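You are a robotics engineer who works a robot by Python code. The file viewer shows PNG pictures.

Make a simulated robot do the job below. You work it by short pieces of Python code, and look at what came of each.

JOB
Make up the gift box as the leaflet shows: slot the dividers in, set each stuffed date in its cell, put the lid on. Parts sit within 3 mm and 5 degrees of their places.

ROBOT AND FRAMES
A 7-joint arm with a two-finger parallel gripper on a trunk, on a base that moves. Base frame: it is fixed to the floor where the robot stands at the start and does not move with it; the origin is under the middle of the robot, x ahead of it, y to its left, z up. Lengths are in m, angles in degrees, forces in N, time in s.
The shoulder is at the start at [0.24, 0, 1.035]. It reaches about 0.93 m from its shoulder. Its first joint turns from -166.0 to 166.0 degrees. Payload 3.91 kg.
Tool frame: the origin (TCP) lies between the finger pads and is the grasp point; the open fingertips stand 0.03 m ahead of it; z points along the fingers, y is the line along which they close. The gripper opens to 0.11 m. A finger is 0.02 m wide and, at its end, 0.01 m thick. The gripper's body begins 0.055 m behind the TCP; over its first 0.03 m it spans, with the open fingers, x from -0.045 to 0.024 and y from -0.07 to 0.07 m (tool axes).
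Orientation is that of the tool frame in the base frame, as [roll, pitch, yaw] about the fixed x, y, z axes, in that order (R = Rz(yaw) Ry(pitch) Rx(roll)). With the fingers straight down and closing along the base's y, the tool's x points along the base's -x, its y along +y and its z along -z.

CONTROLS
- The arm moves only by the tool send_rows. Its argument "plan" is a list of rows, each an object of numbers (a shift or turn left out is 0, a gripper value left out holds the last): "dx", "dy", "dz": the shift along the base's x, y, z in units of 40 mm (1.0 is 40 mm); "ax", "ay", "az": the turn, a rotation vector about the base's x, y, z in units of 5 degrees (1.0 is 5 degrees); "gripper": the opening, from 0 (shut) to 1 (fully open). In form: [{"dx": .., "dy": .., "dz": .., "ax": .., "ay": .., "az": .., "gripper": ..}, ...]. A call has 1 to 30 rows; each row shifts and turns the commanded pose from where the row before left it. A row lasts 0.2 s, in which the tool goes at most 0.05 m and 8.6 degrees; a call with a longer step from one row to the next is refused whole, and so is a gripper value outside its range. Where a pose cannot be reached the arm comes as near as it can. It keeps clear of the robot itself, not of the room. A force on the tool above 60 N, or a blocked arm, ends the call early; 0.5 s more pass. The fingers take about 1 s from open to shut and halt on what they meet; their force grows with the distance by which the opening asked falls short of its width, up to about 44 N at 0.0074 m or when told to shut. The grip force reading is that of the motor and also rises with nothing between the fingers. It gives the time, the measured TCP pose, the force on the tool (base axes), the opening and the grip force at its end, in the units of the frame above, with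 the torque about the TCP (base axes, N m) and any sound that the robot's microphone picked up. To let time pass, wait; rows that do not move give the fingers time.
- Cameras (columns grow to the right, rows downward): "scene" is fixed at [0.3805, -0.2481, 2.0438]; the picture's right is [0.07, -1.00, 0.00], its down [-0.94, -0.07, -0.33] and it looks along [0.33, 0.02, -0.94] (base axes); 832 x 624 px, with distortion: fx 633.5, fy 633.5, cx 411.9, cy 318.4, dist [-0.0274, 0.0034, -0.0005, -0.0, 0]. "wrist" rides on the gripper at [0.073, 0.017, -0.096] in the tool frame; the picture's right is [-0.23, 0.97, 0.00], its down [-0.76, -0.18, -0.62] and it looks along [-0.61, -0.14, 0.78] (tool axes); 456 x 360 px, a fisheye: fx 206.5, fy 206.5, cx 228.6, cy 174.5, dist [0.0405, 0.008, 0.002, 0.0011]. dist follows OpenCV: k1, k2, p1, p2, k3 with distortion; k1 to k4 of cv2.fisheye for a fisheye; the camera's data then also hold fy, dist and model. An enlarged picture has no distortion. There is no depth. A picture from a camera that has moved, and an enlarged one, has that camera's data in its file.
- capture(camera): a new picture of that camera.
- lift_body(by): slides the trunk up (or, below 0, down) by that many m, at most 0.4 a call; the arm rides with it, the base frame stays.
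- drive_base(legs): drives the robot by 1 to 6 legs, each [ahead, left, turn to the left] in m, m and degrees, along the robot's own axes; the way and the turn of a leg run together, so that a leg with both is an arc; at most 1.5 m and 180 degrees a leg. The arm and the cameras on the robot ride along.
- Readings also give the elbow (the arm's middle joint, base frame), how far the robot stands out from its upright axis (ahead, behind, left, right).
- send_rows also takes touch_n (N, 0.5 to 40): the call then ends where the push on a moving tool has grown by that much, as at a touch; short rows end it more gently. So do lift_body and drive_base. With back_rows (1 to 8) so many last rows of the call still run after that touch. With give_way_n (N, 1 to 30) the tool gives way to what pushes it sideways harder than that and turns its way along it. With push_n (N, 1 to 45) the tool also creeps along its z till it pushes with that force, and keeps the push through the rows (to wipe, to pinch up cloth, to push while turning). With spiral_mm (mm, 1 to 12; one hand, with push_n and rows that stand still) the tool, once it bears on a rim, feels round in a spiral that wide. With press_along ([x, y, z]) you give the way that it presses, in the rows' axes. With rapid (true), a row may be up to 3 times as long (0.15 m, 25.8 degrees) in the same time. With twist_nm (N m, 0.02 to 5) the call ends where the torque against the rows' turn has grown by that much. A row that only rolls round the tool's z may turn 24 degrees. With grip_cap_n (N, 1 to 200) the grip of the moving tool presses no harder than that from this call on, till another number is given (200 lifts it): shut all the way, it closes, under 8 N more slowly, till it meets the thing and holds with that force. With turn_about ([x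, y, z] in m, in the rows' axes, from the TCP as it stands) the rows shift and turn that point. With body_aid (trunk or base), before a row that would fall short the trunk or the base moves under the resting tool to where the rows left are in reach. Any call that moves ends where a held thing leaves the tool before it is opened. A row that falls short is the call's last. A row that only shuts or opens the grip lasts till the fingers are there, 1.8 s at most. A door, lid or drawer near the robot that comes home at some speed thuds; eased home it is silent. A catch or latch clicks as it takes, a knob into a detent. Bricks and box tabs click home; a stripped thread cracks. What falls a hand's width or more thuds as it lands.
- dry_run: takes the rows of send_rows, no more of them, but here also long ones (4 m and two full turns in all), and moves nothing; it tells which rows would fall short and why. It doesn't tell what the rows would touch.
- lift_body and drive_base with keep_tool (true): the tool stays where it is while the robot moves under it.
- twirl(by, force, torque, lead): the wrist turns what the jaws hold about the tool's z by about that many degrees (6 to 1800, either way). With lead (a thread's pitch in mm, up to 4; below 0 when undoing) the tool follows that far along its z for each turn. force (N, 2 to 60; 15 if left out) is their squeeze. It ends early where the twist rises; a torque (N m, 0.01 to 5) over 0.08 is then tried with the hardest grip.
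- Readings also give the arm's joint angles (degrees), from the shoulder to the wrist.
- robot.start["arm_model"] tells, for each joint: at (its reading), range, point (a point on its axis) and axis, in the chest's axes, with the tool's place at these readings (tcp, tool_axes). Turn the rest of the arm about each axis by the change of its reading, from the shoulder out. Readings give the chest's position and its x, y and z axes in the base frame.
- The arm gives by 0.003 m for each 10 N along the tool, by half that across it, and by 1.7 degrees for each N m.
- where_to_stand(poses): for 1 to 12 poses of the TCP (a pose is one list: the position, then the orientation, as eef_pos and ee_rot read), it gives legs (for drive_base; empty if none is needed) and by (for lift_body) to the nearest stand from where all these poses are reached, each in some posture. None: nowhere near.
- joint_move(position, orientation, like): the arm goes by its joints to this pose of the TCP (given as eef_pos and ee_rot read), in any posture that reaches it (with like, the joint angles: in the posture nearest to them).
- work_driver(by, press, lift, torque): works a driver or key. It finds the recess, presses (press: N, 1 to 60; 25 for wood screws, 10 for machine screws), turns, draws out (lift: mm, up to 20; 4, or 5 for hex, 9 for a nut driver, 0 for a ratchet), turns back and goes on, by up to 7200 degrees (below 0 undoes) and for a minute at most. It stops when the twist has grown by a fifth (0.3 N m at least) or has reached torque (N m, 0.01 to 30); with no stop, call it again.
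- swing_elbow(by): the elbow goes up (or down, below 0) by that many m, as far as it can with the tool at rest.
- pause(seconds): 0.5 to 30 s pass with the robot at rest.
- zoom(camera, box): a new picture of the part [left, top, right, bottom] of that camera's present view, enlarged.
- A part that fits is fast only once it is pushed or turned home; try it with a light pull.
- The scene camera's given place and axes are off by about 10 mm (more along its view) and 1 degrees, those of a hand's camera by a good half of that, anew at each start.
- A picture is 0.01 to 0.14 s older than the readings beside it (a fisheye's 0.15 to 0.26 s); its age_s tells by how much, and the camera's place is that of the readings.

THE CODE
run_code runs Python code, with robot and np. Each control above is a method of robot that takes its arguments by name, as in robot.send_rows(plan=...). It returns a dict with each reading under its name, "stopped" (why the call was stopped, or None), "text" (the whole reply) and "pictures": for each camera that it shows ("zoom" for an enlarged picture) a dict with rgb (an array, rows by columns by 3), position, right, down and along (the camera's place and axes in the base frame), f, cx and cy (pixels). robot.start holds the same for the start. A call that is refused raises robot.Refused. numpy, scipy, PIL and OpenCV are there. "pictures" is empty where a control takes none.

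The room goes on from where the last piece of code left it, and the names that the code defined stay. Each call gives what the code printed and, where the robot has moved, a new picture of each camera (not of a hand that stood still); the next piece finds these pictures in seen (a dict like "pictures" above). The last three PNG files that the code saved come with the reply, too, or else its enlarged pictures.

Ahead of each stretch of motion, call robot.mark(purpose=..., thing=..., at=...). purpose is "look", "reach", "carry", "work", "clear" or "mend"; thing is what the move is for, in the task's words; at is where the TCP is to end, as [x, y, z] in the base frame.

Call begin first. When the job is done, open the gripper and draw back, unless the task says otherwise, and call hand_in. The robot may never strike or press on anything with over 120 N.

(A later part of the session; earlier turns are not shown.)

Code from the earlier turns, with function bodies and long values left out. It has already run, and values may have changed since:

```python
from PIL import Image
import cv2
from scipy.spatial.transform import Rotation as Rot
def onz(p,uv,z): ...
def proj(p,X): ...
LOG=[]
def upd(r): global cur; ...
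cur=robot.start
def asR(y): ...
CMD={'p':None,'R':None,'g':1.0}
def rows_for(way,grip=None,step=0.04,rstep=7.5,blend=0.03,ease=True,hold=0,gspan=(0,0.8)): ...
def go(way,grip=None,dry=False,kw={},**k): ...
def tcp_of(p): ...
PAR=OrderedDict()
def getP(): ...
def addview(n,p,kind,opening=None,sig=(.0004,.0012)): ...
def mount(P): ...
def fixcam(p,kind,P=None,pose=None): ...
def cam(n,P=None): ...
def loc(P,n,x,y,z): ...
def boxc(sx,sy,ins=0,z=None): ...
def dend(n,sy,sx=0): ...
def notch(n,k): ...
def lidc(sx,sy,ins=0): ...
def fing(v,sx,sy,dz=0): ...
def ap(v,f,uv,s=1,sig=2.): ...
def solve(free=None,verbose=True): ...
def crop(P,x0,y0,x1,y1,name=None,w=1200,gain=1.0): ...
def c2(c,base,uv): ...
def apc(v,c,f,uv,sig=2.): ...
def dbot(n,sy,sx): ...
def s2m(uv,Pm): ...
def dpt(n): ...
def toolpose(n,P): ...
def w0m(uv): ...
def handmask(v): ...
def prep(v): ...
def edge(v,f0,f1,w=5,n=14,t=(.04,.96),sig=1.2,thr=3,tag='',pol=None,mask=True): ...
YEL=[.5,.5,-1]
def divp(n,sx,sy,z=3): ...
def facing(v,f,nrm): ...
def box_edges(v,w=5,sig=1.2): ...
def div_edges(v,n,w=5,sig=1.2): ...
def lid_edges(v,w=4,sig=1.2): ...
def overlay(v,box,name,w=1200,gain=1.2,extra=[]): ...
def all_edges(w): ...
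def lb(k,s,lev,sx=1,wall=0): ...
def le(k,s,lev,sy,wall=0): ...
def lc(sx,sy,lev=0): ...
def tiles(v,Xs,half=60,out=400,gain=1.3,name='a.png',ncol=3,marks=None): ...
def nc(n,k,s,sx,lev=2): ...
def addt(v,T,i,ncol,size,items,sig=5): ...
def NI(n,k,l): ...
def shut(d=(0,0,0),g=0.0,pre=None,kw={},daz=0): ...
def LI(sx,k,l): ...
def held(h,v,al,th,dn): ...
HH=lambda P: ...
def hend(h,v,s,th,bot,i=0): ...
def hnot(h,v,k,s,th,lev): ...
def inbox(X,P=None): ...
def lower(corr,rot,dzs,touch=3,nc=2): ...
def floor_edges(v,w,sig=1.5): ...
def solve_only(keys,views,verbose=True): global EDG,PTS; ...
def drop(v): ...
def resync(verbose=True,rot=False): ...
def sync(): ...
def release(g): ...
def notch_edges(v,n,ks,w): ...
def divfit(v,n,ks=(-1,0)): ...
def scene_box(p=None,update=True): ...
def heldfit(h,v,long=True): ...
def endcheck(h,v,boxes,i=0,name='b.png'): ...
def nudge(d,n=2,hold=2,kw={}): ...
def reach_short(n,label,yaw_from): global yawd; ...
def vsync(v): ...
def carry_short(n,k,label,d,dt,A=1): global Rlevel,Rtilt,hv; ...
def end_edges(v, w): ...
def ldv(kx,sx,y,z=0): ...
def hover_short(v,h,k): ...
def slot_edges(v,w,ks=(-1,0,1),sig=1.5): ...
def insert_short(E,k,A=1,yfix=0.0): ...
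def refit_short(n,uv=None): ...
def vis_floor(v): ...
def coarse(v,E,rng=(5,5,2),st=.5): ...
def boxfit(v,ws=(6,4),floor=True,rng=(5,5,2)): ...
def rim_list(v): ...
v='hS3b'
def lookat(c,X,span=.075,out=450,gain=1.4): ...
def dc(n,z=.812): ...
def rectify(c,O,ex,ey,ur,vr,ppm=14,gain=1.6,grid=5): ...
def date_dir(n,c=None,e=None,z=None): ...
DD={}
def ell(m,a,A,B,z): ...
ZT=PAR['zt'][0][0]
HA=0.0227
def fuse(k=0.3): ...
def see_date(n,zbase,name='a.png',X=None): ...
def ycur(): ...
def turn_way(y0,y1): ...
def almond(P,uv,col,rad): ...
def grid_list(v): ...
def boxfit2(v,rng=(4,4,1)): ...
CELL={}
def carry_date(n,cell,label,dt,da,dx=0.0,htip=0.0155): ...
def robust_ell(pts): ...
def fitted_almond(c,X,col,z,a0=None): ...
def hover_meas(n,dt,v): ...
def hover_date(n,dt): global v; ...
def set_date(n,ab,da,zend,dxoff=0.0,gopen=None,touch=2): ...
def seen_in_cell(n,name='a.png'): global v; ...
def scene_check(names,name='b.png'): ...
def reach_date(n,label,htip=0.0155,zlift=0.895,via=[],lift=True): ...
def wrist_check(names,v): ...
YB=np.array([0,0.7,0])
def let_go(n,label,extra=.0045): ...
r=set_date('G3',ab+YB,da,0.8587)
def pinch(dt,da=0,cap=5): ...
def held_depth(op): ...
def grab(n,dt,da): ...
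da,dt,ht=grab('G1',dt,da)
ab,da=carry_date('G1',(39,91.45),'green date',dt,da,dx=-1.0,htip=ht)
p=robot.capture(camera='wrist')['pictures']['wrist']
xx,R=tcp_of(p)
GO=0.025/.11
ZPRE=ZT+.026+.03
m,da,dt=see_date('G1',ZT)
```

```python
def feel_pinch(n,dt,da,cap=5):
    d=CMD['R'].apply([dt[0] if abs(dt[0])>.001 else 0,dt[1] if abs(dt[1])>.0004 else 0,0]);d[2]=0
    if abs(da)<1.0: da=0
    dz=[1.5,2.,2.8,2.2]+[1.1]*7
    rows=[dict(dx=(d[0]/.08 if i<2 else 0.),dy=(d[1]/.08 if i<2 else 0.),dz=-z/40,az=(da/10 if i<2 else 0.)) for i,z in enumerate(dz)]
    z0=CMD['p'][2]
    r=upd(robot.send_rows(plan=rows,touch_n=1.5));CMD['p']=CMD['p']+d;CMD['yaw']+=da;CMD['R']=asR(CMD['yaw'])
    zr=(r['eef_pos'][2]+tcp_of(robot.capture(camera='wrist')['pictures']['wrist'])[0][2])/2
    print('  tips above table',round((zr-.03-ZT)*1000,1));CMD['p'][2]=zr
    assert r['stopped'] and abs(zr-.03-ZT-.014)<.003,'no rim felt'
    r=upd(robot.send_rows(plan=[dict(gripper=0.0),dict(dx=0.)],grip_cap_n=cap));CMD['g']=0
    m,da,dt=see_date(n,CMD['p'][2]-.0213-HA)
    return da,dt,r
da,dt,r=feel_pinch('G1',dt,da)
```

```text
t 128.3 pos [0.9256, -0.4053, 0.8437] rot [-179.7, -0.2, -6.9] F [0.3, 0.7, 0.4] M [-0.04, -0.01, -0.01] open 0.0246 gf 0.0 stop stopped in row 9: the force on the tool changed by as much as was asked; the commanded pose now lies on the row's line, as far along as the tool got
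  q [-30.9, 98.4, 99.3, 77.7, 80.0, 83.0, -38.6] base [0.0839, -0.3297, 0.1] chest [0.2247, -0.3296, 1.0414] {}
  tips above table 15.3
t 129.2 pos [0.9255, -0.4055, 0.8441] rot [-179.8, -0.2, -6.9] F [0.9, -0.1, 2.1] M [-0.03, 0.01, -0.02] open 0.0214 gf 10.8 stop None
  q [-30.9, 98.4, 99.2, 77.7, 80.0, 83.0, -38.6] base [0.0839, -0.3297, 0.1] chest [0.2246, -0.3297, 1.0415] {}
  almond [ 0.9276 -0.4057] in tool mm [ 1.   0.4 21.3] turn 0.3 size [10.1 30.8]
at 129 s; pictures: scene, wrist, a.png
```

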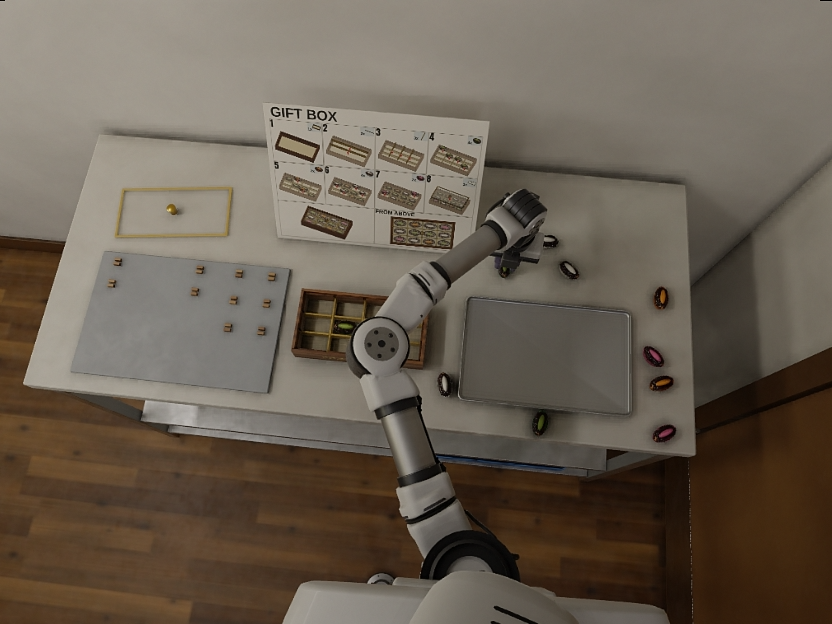

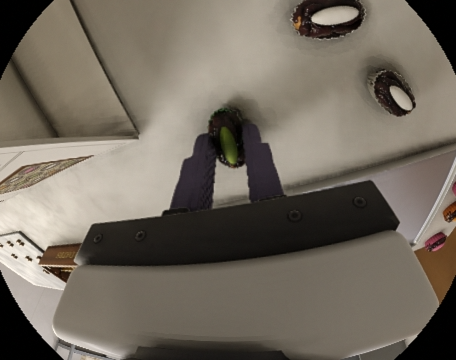

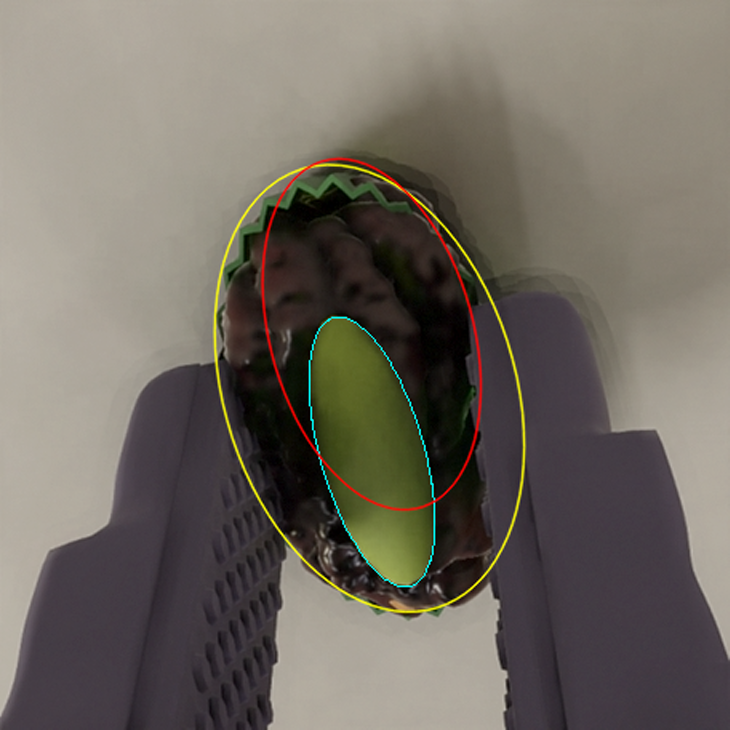

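```python
def carry_date(n,cell,label,dt,da,dx=0.0,htip=0.015):
    P=getP();CELL[n]=cell;yaw=270+np.degrees(P['box'][2])-da;y0=CMD['yaw']
    hover=loc(P,'box',cell[0]/1000+dx/1000,(cell[1]-0.7)/1000,0.8405+htip+.03);o=asR(yaw).apply([dt[0],dt[1],0]);hover[:2]-=o[:2]
    robot.mark(purpose='carry',thing=label,at=[float(hover[0]),float(hover[1]),0.859 if cell[0]==0 else 0.869])
    pre=[1.5,3.,7.];x0=CMD['p'].copy();CMD['p']=x0+[0,0,sum(pre)/1000];x=CMD['p']
    rows,p,R=rows_for([([x[0],x[1],0.906],y0),([hover[0],hover[1],0.908],yaw,turn_way(y0,yaw)),(hover,yaw)],blend=0.02,hold=2)
    rows=[dict(dz=z/40) for z in pre]+rows
    while rows:
        r=robot.send_rows(plan=rows[:30]);rows=rows[30:]
        if r['stopped']: break
    upd(r)
    if r['stopped']:
        xx,R=tcp_of(robot.capture(camera='wrist')['pictures']['wrist']);CMD['p']=(xx+np.array(r['eef_pos']))/2;CMD['R']=R;raise RuntimeError(r['stopped'])
    CMD['p']=p;CMD['R']=R;CMD['yaw']=yaw;CMD['int']=p.copy()
    return hover_date(n,dt)
dt=np.array([dt[0]-.0006,dt[1],.0223])
ab,da=carry_date('G1',(39,91.45),'green date',dt,da,dx=-1.0)
wrist_check(['G3'],v)
```

```text
t 130.8 pos [0.9255, -0.4018, 0.8846] rot [-179.5, -0.2, -7.8] F [0.5, -0.4, -0.1] M [0.02, 0.01, 0.01] open 0.0053 gf 0.0 stop stopped in row 6: the held thing left the tool; the commanded pose is now the measured one
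  q [-31.8, 101.6, 96.9, 77.8, 77.6, 85.9, -37.2] base [0.0841, -0.3299, 0.1] chest [0.2258, -0.3312, 1.0406] {}
Traceback (most recent call last):
  File "code74", line 18, in <module>
    ab,da=carry_date('G1',(39,91.45),'green date',dt,da,dx=-1.0)
          ~~~~~~~~~~^^^^^^^^^^^^^^^^^^^^^^^^^^^^^^^^^^^^^^^^^^^^
  File "code74", line 14, in carry_date
    xx,R=tcp_of(robot.capture(camera='wrist')['pictures']['wrist']);CMD['p']=(xx+np.array(r['eef_pos']))/2;CMD['R']=R;raise RuntimeError(r['stopped'])
                                                                                                                      ^^^^^^^^^^^^^^^^^^^^^^^^^^^^^^^^
RuntimeError: stopped in row 6: the held thing left the tool; the commanded pose is now the measured one
at 131 s; pictures: scene, wrist
```

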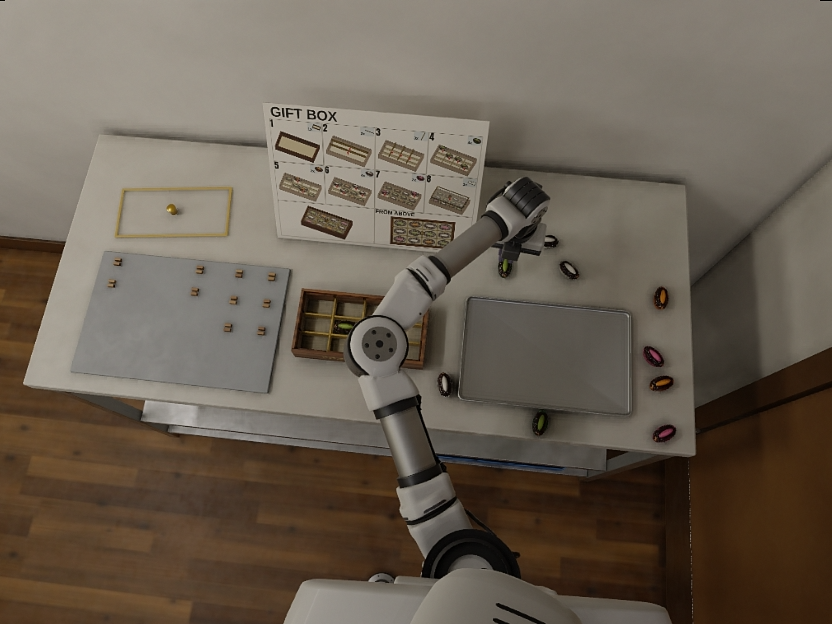

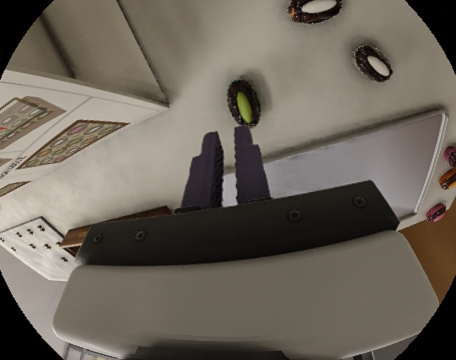

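```python
CMD['yaw']=CMD['R'].as_euler('xyz',degrees=True)[2]%360
R=tcp_of(robot.capture(camera='wrist')['pictures']['wrist'])[1]
p=robot.zoom(camera='wrist',box=[200,60,286,146])['pictures']['zoom'];c=fixcam(p,'w',pose=(CMD['p'],R.as_matrix()))
m,a,sz,e,cs=fitted_almond(c,np.array([.926,-.405,ZT+HA]),'G',ZT+HA,172.);print(m,a,sz*1000)
im=c['rgb'].copy();cv2.ellipse(im,e,(0,255,255),1);Image.fromarray(im).save('a.png')
for l in LOG[-14:]: print(l['time_s'],l['opening'],l['grip_force'],l['force'])
```

```text
[ 0.9205 -0.4009] 162.90135546169498 [12.3068 30.6762]
104.4 0.0363 0.1 [-0.3, -0.3, 0.0]
105.5 0.0284 8.7 [-0.2, 0.6, -0.6]
109.4 0.02 6.0 [-0.8, -0.9, 2.6]
110.5 0.0199 5.6 [-0.1, 0.2, -0.9]
113.9 0.0199 6.4 [0.2, 0.3, -0.2]
115.9 0.0199 5.9 [-0.2, -0.1, -0.2]
117.4 0.0238 0.0 [-0.7, -0.2, -0.3]
120.7 0.0391 0.0 [0.3, -0.8, -0.4]
123.5 0.0199 7.5 [0.7, -0.3, 2.5]
124.5 0.0108 0.1 [0.1, 0.1, 0.0]
126.0 0.0246 0.0 [0.7, 0.0, 0.0]
128.3 0.0246 0.0 [0.3, 0.7, 0.4]
129.2 0.0214 10.8 [0.9, -0.1, 2.1]
130.8 0.0053 0.0 [0.5, -0.4, -0.1]
at 131 s; pictures: a.png
```

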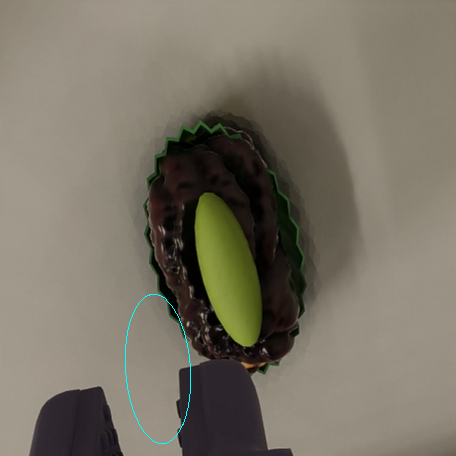

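```python
r=upd(robot.pause(seconds=0.5))
xx,R=tcp_of(robot.capture(camera='wrist')['pictures']['wrist']);CMD['p']=(xx+np.array(r['eef_pos']))/2;print(xx,R.as_euler('xyz',degrees=True))
p=robot.zoom(camera='wrist',box=[200,60,286,146])['pictures']['zoom'];c=fixcam(p,'w',pose=(CMD['p'],R.as_matrix()))
X=onz(c,(228,268),ZT+HA)[0];print(X)
m,a,sz,e,cs=fitted_almond(c,X,'G',ZT+HA,172.);print(m,a,sz*1000)
im=c['rgb'].copy();cv2.ellipse(im,e,(0,255,255),1);Image.fromarray(im).save('a.png')
S=robot.zoom(camera='scene',box=[475,235,545,290])['pictures']['zoom'];c=fixcam(S,'s');im=S['rgb'].copy()
cv2.polylines(im,[proj(c,ell(m,a,15.5,5,ZT+HA)).astype(np.int32)],True,(0,255,255),1);Image.fromarray(im).save('b.png')
```

```text
t 131.3 pos [0.9247, -0.4012, 0.8866] rot [-180.0, -0.1, -7.5] F [-0.8, -0.9, 0.1] M [0.0, -0.03, 0.0] open 0.0 gf 0.0 stop None
  q [-31.7, 101.6, 96.8, 77.6, 77.3, 86.0, -37.2] base [0.0839, -0.3297, 0.1] chest [0.2239, -0.3286, 1.0404] {}
[ 0.9241 -0.4021  0.8871] [-179.9531   -0.1403   -7.3634]
[ 0.9326 -0.4187  0.8216]
[ 0.9347 -0.4238] 177.06633631905285 [10.838 31.31 ]
at 131 s; pictures: scene, wrist, a.png, b.png
```

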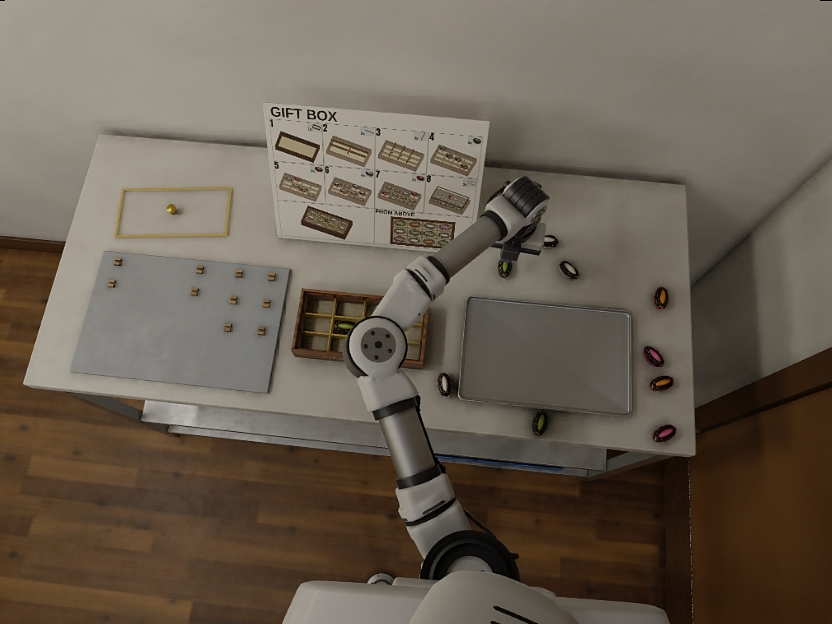

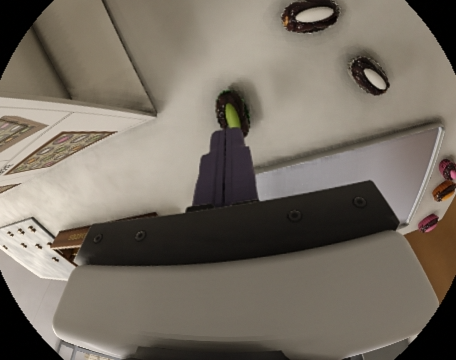

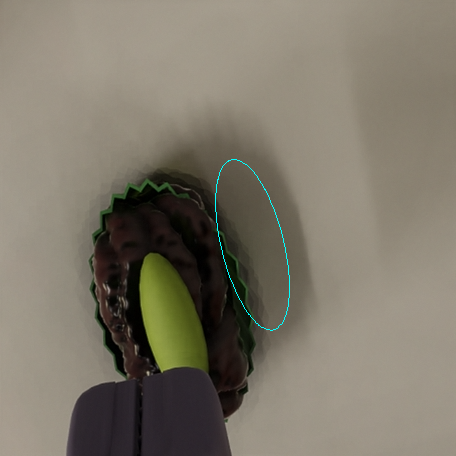

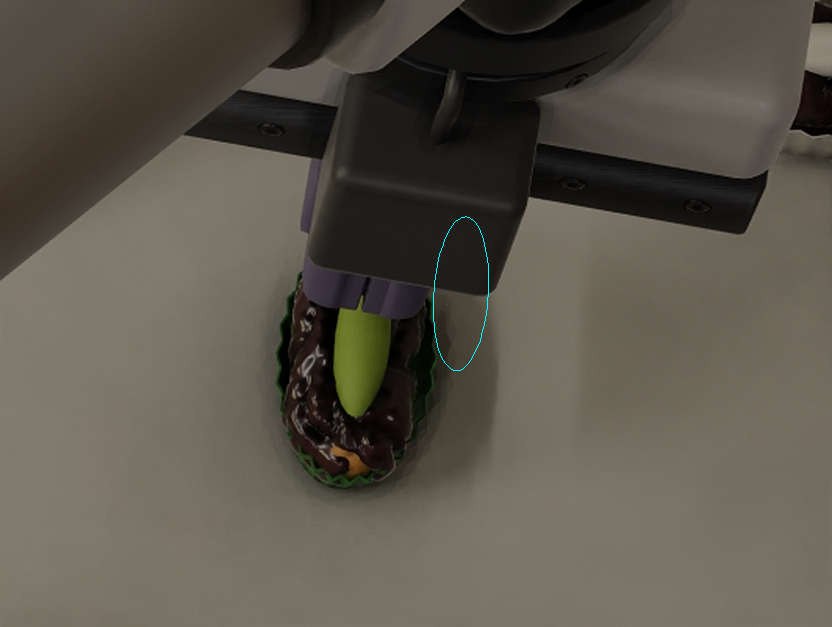

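```python
HT=0.012;ZG=ZT+HT+.03;DEP=HT+.03-HA
CMD['R']=asR(352.6)
robot.mark(purpose='mend',thing='green date',at=[0.9262,-0.405,float(ZG)])
go([([0.9262,-0.405,0.868],353.),([0.9262,-0.405,ZG],353.)],grip=0.35,step=0.011,blend=0.008,hold=2,gspan=(0,.15));CMD['yaw']=353.
fuse();m,da,dt=see_date('G1',ZT)
```

```text
t 133.1 pos [0.9258, -0.405, 0.8398] rot [-180.0, -0.1, -7.5] F [0.4, 0.1, 0.0] M [0.03, 0.01, 0.01] open 0.0382 gf 0.1 stop None
  q [-30.9, 98.1, 99.6, 77.5, 80.0, 82.5, -37.8] base [0.0839, -0.3297, 0.1] chest [0.2241, -0.3288, 1.0403] {}
  err mm [-0.4  0.  -1.1] deg [-0.01 -0.1  -0.5 ]
  reading-cmd mm [ 0.2 -0.7 -0.8] rot [ 0.01 -0.1  -0.39]
  almond [ 0.9251 -0.4058] in tool mm [-1.1  0.6 18.9] turn 2.8 size [10.4 31.3]
at 133 s; pictures: scene, wrist, a.png
```

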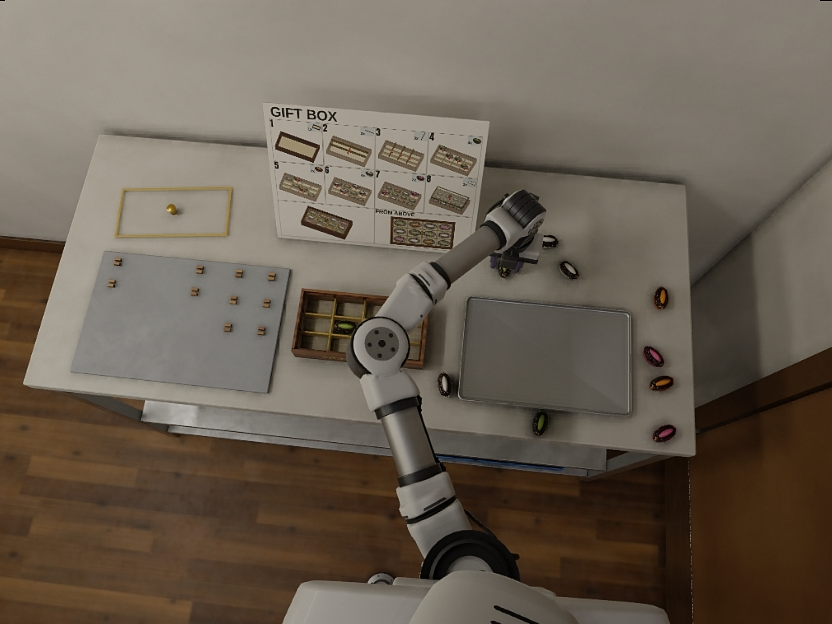

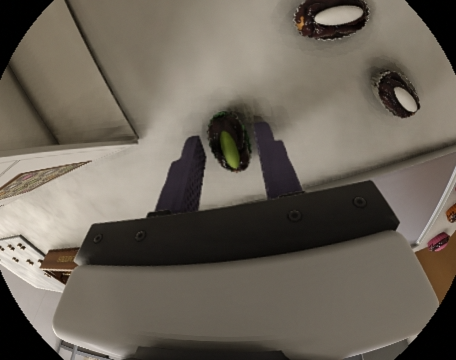

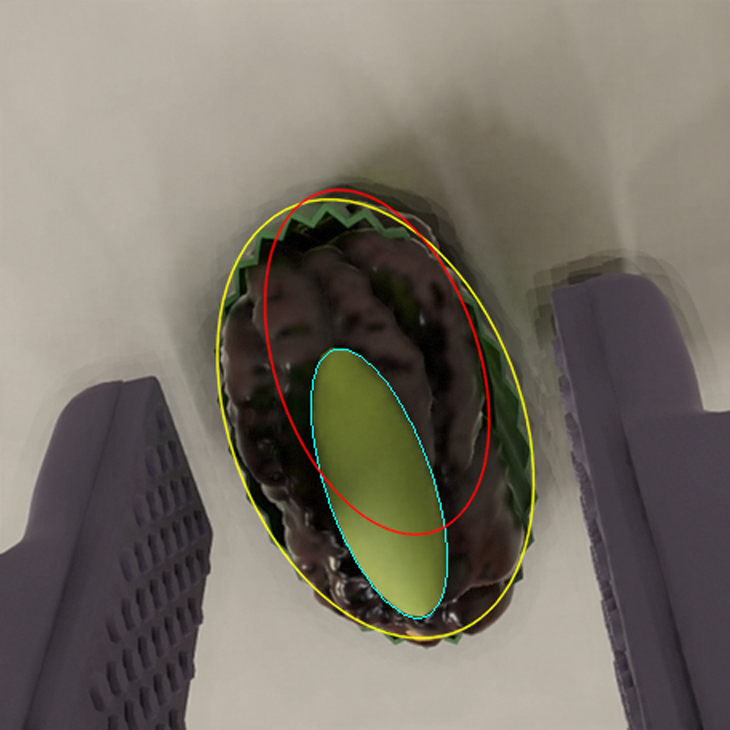

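```python
def grab(n,dt,da,cap=5):
    d=CMD['R'].apply([dt[0] if abs(dt[0])>.0015 else 0,dt[1],0]);d[2]=0
    if np.linalg.norm(d)<.0006: d=d*0
    if abs(da)<1.5: da=0
    rows=([dict(dx=d[0]/.04,dy=d[1]/.04,az=da/5)] if (np.any(d) or da) else [])+[dict(gripper=0.0),dict(dx=0.),dict(dx=0.)]
    r=upd(robot.send_rows(plan=rows,grip_cap_n=cap));CMD['p']=CMD['p']+d;CMD['yaw']+=da;CMD['R']=asR(CMD['yaw']);CMD['g']=0
    m,da,dt=see_date(n,ZT)
    assert 0.027<r['opening']<0.030,'grip width'
    return da,dt
def carry_date(n,cell,label,dt,da,dx=0.0):
    P=getP();CELL[n]=cell;yaw=270+np.degrees(P['box'][2])-da;y0=CMD['yaw']
    hover=loc(P,'box',cell[0]/1000+dx/1000,(cell[1]-0.7)/1000,0.878);o=asR(yaw).apply([dt[0],dt[1],0]);hover[:2]-=o[:2]
    robot.mark(purpose='carry',thing=label,at=[float(hover[0]),float(hover[1]),0.859 if cell[0]==0 else 0.8737])
    pre=[4.];x0=CMD['p'].copy();CMD['p']=x0+[0,0,sum(pre)/1000];x=CMD['p']
    rows,p,R=rows_for([([x[0],x[1],0.903],y0),([hover[0],hover[1],0.907],yaw,turn_way(y0,yaw)),(hover,yaw)],blend=0.02,hold=2)
    rows=[dict(dz=z/40) for z in pre]+rows
    while rows:
        r=robot.send_rows(plan=rows[:30]);rows=rows[30:]
        if r['stopped']: break
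    upd(r)
    if r['stopped']:
        xx,R=tcp_of(robot.capture(camera='wrist')['pictures']['wrist']);CMD['p']=(xx+np.array(r['eef_pos']))/2;CMD['R']=R;raise RuntimeError(r['stopped'])
    CMD['p']=p;CMD['R']=R;CMD['yaw']=yaw;CMD['int']=p.copy()
    return hover_date(n,dt)
da,dt=grab('G1',dt,da)
dt=np.array([dt[0]+.0004,dt[1],.0182])
ab,da=carry_date('G1',(39,91.45),'green date',dt,da)
wrist_check(['G3'],v)
```

```text
t 135.2 pos [0.9258, -0.405, 0.8399] rot [-179.8, -0.1, -4.4] F [-1.3, 1.0, 0.1] M [0.01, -0.03, 0.0] open 0.0285 gf 3.6 stop None
  q [-30.9, 98.3, 99.7, 77.5, 79.9, 82.4, -40.9] base [0.0839, -0.3297, 0.1] chest [0.2242, -0.3287, 1.0403] {}
  almond [ 0.9254 -0.406 ] in tool mm [-0.8  0.1 18.9] turn -0.3 size [10.3 31.2]
t 139.2 pos [0.8075, -0.0302, 0.8776] rot [-179.9, -0.3, -92.3] F [0.3, -0.1, -0.3] M [-0.01, -0.02, 0.01] open 0.0285 gf 3.1 stop None
  q [-75.7, 96.9, 91.1, 87.2, 82.8, 89.1, 80.9] base [0.0839, -0.3297, 0.1] chest [0.2241, -0.3287, 1.0403] {}
  reading-cmd mm [-0.4  0.1 -0.6] rot [-0.25  0.01 -0.34]
v_d14 [ 0.4 -0.7  0.6  2.8 -1.   2.7] +- [0.1 0.1 0.1 1.2 1.3 0.9]
[('rim', 7, 0.1, 2.2), ('rim', 12, 0.3, 1.2), ('rim', 15, -0.4, 1.9), ('floor', 9, 1.0, 1.3), ('floor', 12, -0.8, 1.3), ('floor', 5, -2.1, 0.3), ('grid', 9, 0.5, 1.6), ('grid', 20, -1.2, 1.5)] []
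  coarse (np.float64(0.5), np.float64(-1.0), np.float64(0.0)) tool in box [ 38.9649  89.9432 877.7448] [-179.95   -0.09  -92.05]
  vision tcp [ 0.8075 -0.0305  0.8777] vs cmd [-0.  -0.4  0. ]
  almond in box [ 38.7123  90.36   859.5441] off cell [-0.2877 -1.09  ] turn -0.2 in tool [-0.4  0.3 18.2] size [10.2 31.1]
  G3 (wrist) off cell [-0.3  0.6] turn -0.3 size [10.  30.9]
at 139 s; pictures: scene, wrist, a.png
```

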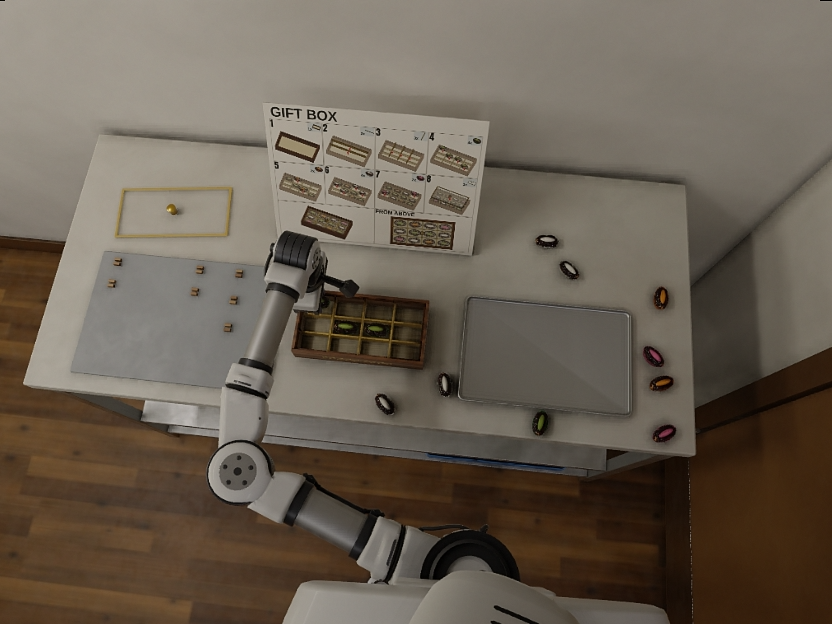

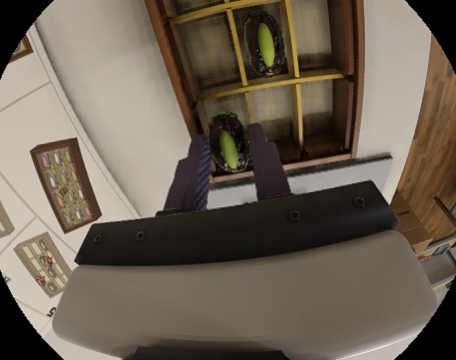

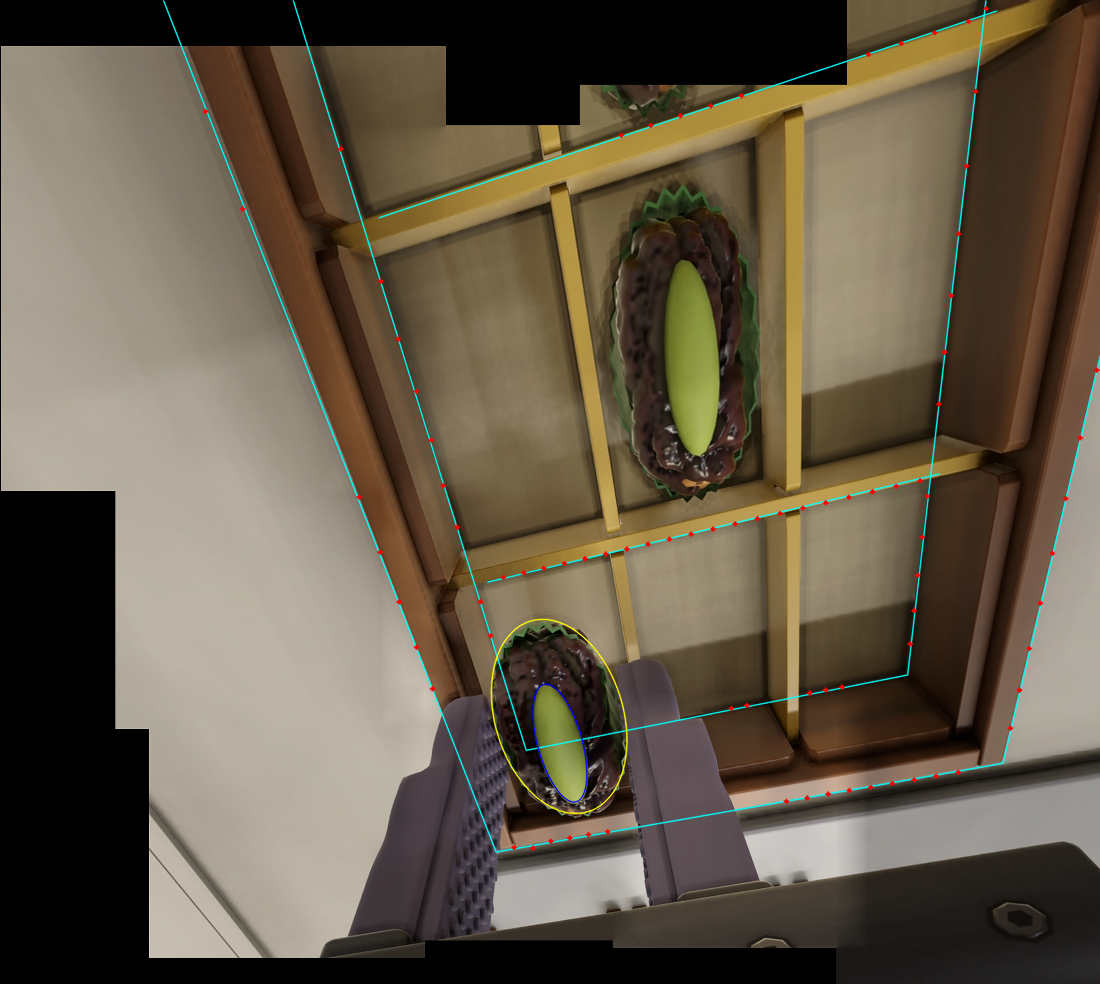

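```python
def boxfit2(v,rng=(4,4,1)):
    PAR['v_'+v][0][:]=0;PAR['v_'+v][2][:]=[.002,.002,.001,.003,.003,.005]
    E=rim_list(v);G=grid_list(v);F=vis_floor(v);b=coarse(v,E+G+F,rng)
    for i,w in enumerate((8,6,4)):
        drop(v)
        for f0,f1 in E: edge(v,f0,f1,w,n=24,tag='rim',pol=[.1,.4,.9],thr=2.5)
        for f0,f1 in F: edge(v,f0,f1,w,n=24,tag='floor',pol=[.1,.4,.9],thr=2.5,sig=2.5)
        for f0,f1 in G: edge(v,f0,f1,w,n=20,tag='grid',pol=YEL,thr=2,sig=2.5)
        solve_only(['v_'+v],[v],verbose=i==2)
    x,R=toolpose(v,getP());print('  tool in box',inbox(x)*1000,Rot.from_matrix(R).as_euler('xyz',degrees=True).round(2))
boxfit2(v);vsync(v);ab,da=hover_meas('G1',dt,v);wrist_check(['G3'],v)
def set_date(n,ab,da,zend,gain=0.8,touch=2.5):
    P=getP();Rb=Rot.from_euler('z',P['box'][2]);c=(np.array(CELL[n])-(ab+YB)[:2])*gain;c[np.abs(c)<.5]=0
    d=Rb.apply([c[0],c[1],0]);D=(CMD['p'][2]-zend)*1000
    dz=[3.,4.,(D-11)/2,(D-11)/2,2.5,1.5] if D>14 else [D*.4,D*.35,D*.25]
    rows=[dict(dx=(d[0]/80 if i<2 else 0.),dy=(d[1]/80 if i<2 else 0.),dz=-z/40,az=(-da/10 if (i<2 and abs(da)>1.2) else 0.)) for i,z in enumerate(dz)]+[dict(dx=0.)]*2
    r=upd(robot.send_rows(plan=rows,touch_n=touch))
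    CMD['p']=CMD['p']+np.array([d[0],d[1],-D])/1000
    if abs(da)>1.2: CMD['yaw']-=da;CMD['R']=asR(CMD['yaw'])
    if r['stopped']: CMD['p'][2]=(r['eef_pos'][2]+tcp_of(robot.capture(camera='wrist')['pictures']['wrist'])[0][2])/2
    return hover_date(n,dt)
def let_go(n,label,extra=.0055):
    x=CMD['p'];robot.mark(purpose='clear',thing=label,at=[float(x[0]),float(x[1]),0.895])
    g=(cur['opening']+extra)/.11;r=upd(robot.send_rows(plan=[dict(gripper=g),dict(dx=0.),dict(dx=0.)]));CMD['g']=g
ab,da=set_date('G1',ab,da,0.8737)
err=(ab+YB)[:2]-CELL['G1'];print('err',err)
if np.abs(err).max()<1.4:
    let_go('G1','green date');seen_in_cell('G1')
```

```text
v_d14 [ 0.4 -0.2  0.5 -0.2  1.1  8.6] +- [0.2 0.1 0.2 1.6 2.1 1. ]
[('rim', 10, 0.4, 0.3), ('rim', 12, 0.0, 0.1), ('rim', 15, -0.4, 0.7), ('floor', 13, -1.1, 1.8), ('floor', 12, -0.9, 0.6), ('floor', 5, -2.5, 0.2), ('grid', 17, 1.1, 0.3), ('grid', 20, -2.4, 0.3)] []
  tool in box [ 38.9956  90.4488 877.7184] [179.94  -0.26 -91.7 ]
  vision tcp [ 0.8076 -0.03    0.8777] vs cmd [ 0.   0.5 -0. ]
  almond in box [ 38.7016  90.7981 859.5167] off cell [-0.2984 -0.6519] turn 0.3 in tool [-0.4  0.3 18.2] size [10.2 31. ]
  G3 (wrist) off cell [-0.1  0.7] turn 0.0 size [10. 31.]
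t 140.3 pos [0.8065, -0.0308, 0.8735] rot [-179.8, -0.3, -92.3] F [-0.9, -0.2, 2.3] M [0.01, -0.08, 0.0] open 0.0285 gf 3.2 stop None
  q [-75.7, 96.6, 91.4, 87.4, 83.1, 88.8, 80.8] base [0.0839, -0.3297, 0.1] chest [0.224, -0.3288, 1.0404] {}
  reading-cmd mm [-0.6 -0.7 -0.3] rot [-0.28 -0.22 -0.41]
v_d15 [-0.1 -0.1  1.4  2.   2.9 -0.5] +- [0.1 0.1 0.1 1.5 2.1 1. ]
[('rim', 10, 0.1, 0.7), ('rim', 12, -0.4, 0.3), ('rim', 14, 0.7, 0.3), ('floor', 12, -1.6, 1.7), ('floor', 12, -1.1, 0.6), ('floor', 7, -0.7, 1.6), ('grid', 17, 0.3, 0.2), ('grid', 19, -3.1, 0.3)] []
  tool in box [ 38.8617  89.7094 874.6007] [-179.94   -0.17  -92.3 ]
  vision tcp [ 0.8074 -0.0307  0.8746] vs cmd [ 0.1 -0.4  1.1]
  almond in box [ 38.6064  90.1037 856.3993] off cell [-0.3936 -1.3463] turn -0.4 in tool [-0.4  0.3 18.2] size [10.2 31.1]
err [-0.3936 -0.6463]
t 141.5 pos [0.8066, -0.0288, 0.8745] rot [-179.6, -0.3, -92.3] F [-0.8, -2.0, 2.4] M [-0.05, -0.06, -0.01] open 0.0337 gf 0.0 stop None
  q [-75.9, 96.6, 91.3, 87.5, 83.1, 88.6, 80.9] base [0.0839, -0.3297, 0.1] chest [0.224, -0.3289, 1.0403] {}
v_d16 [-2.  -1.8  0.9  1.6  0.8  6.2] +- [0.2 0.1 0.1 1.7 2.1 1.1]
[('rim', 10, -0.0, 0.6), ('rim', 12, -0.3, 0.2), ('rim', 8, 0.4, 1.5), ('floor', 14, -0.6, 1.3), ('floor', 11, -1.2, 0.5), ('floor', 10, -1.2, 1.3), ('grid', 17, 0.5, 0.1), ('grid', 20, -3.1, 0.2)] []
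  tool in box [ 36.9182  89.7851 874.4547] [-179.71   -0.21  -91.94]
  vision tcp [ 0.8055 -0.0305  0.8745] vs cmd [-1.9  0.1 -0.1]
  almond in box [ 36.8951  89.9699 830.3437] off cell [-2.1049 -1.4801] turn -0.2 in tool [-0.3  0.2 44.1] size [10.3 31. ]
at 142 s; pictures: scene, wrist, a.png
```

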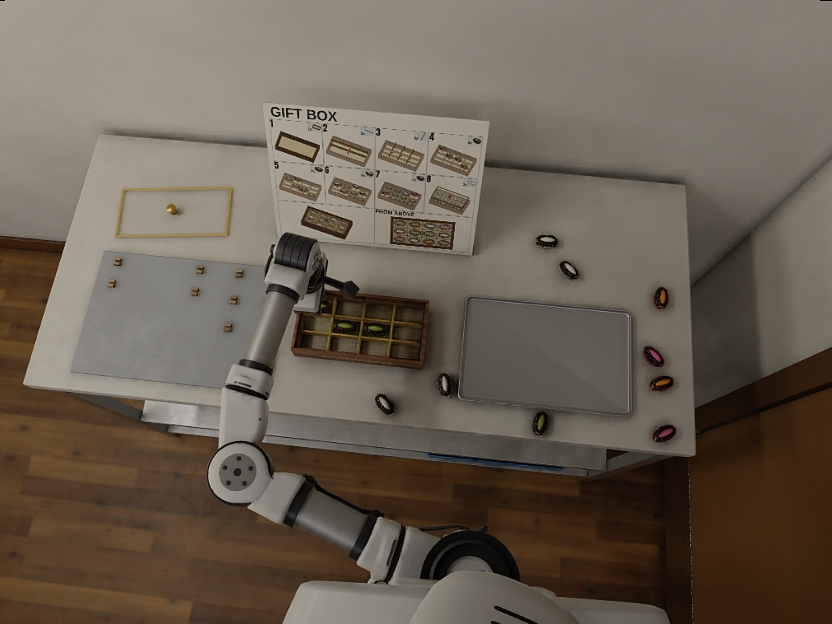

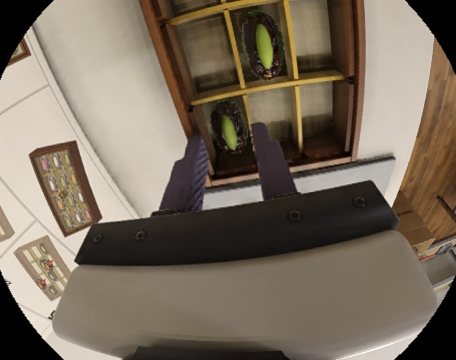

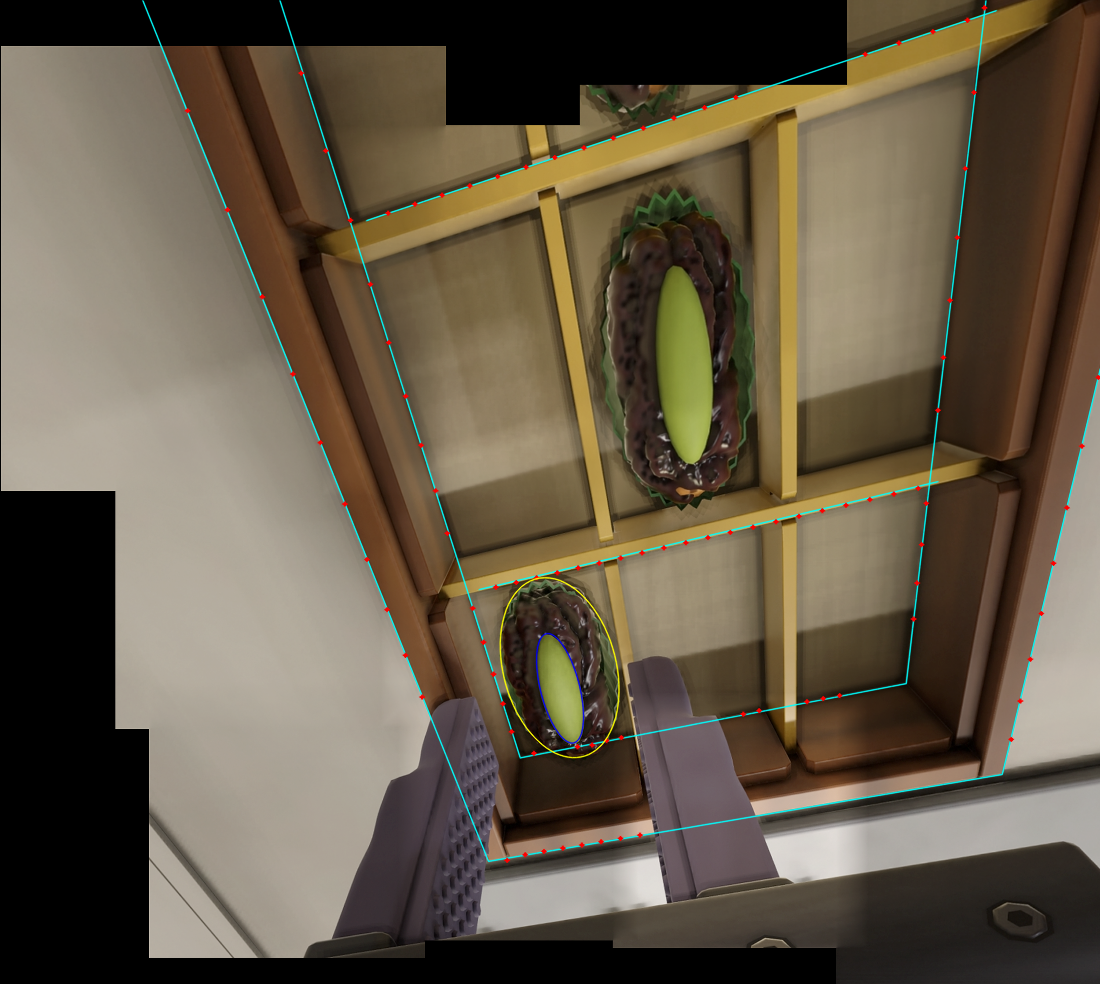

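```python
HT=0.0132
def reach_date(n,label,length=False,yaw=None,zlift=0.897,via=[],lift=True,op=None):
    m,a=DD[n]
    if yaw is None: yaw=a+180
    tgt=np.r_[m,ZT+HT+.030];x=CMD['p'].copy();y0=CMD['yaw']
    robot.mark(purpose='reach',thing=label,at=[float(t) for t in tgt])
    way=([([x[0],x[1],max(zlift,x[2]+.001)],y0)] if lift else [])+via+[([m[0],m[1],0.89],yaw,turn_way(y0,yaw)),(tgt,yaw)]
    go(way,grip=op or (0.56 if length else 0.35),blend=0.02,hold=2,gspan=(0.3,0.8));CMD['yaw']=yaw;CMD['off']=(a-yaw)%180
    fuse();return see_date(n,ZT)
go([([0.807,-0.03,0.897],CMD['yaw']),([DD['G4'][0][0],DD['G4'][0][1],0.89],346.4),([DD['G4'][0][0],DD['G4'][0][1],0.842],346.4)],dry=True)
m,da,dt=reach_date('G4','green date')
b,_=scene_check(['G1','G3'])
```

```text
15 every row is in reach
t 145.3 pos [0.6003, -0.4786, 0.8406] rot [-179.5, -0.2, -13.7] F [-0.1, 0.4, 0.2] M [-0.01, 0.06, -0.01] open 0.0388 gf 0.1 stop None
  q [-40.6, 108.1, 95.5, 140.1, 82.6, 73.2, -83.8] base [0.0839, -0.3297, 0.1] chest [0.2249, -0.3296, 1.0395] {}
  err mm [ 1.8  2.2 -1.5] deg [ 0.44 -0.31 -0.09]
  reading-cmd mm [ 1.3  2.1 -1.2] rot [ 0.36 -0.42 -0.11]
  almond [ 0.5988 -0.483 ] in tool mm [ 0.4  3.3 20. ] turn -0.3 size [10.4 31.6]
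box [ 766.3 -118.5  -45.1] moved [ 1.1  0.4 -7.9]
  G1 off cell [-2.4  0.2] turn 0.1 size [10.8 31.3]
  G3 off cell [-0.8  2.1] turn -0.2 size [10.8 31.4]
at 145 s; pictures: scene, wrist, a.png, b.png
```

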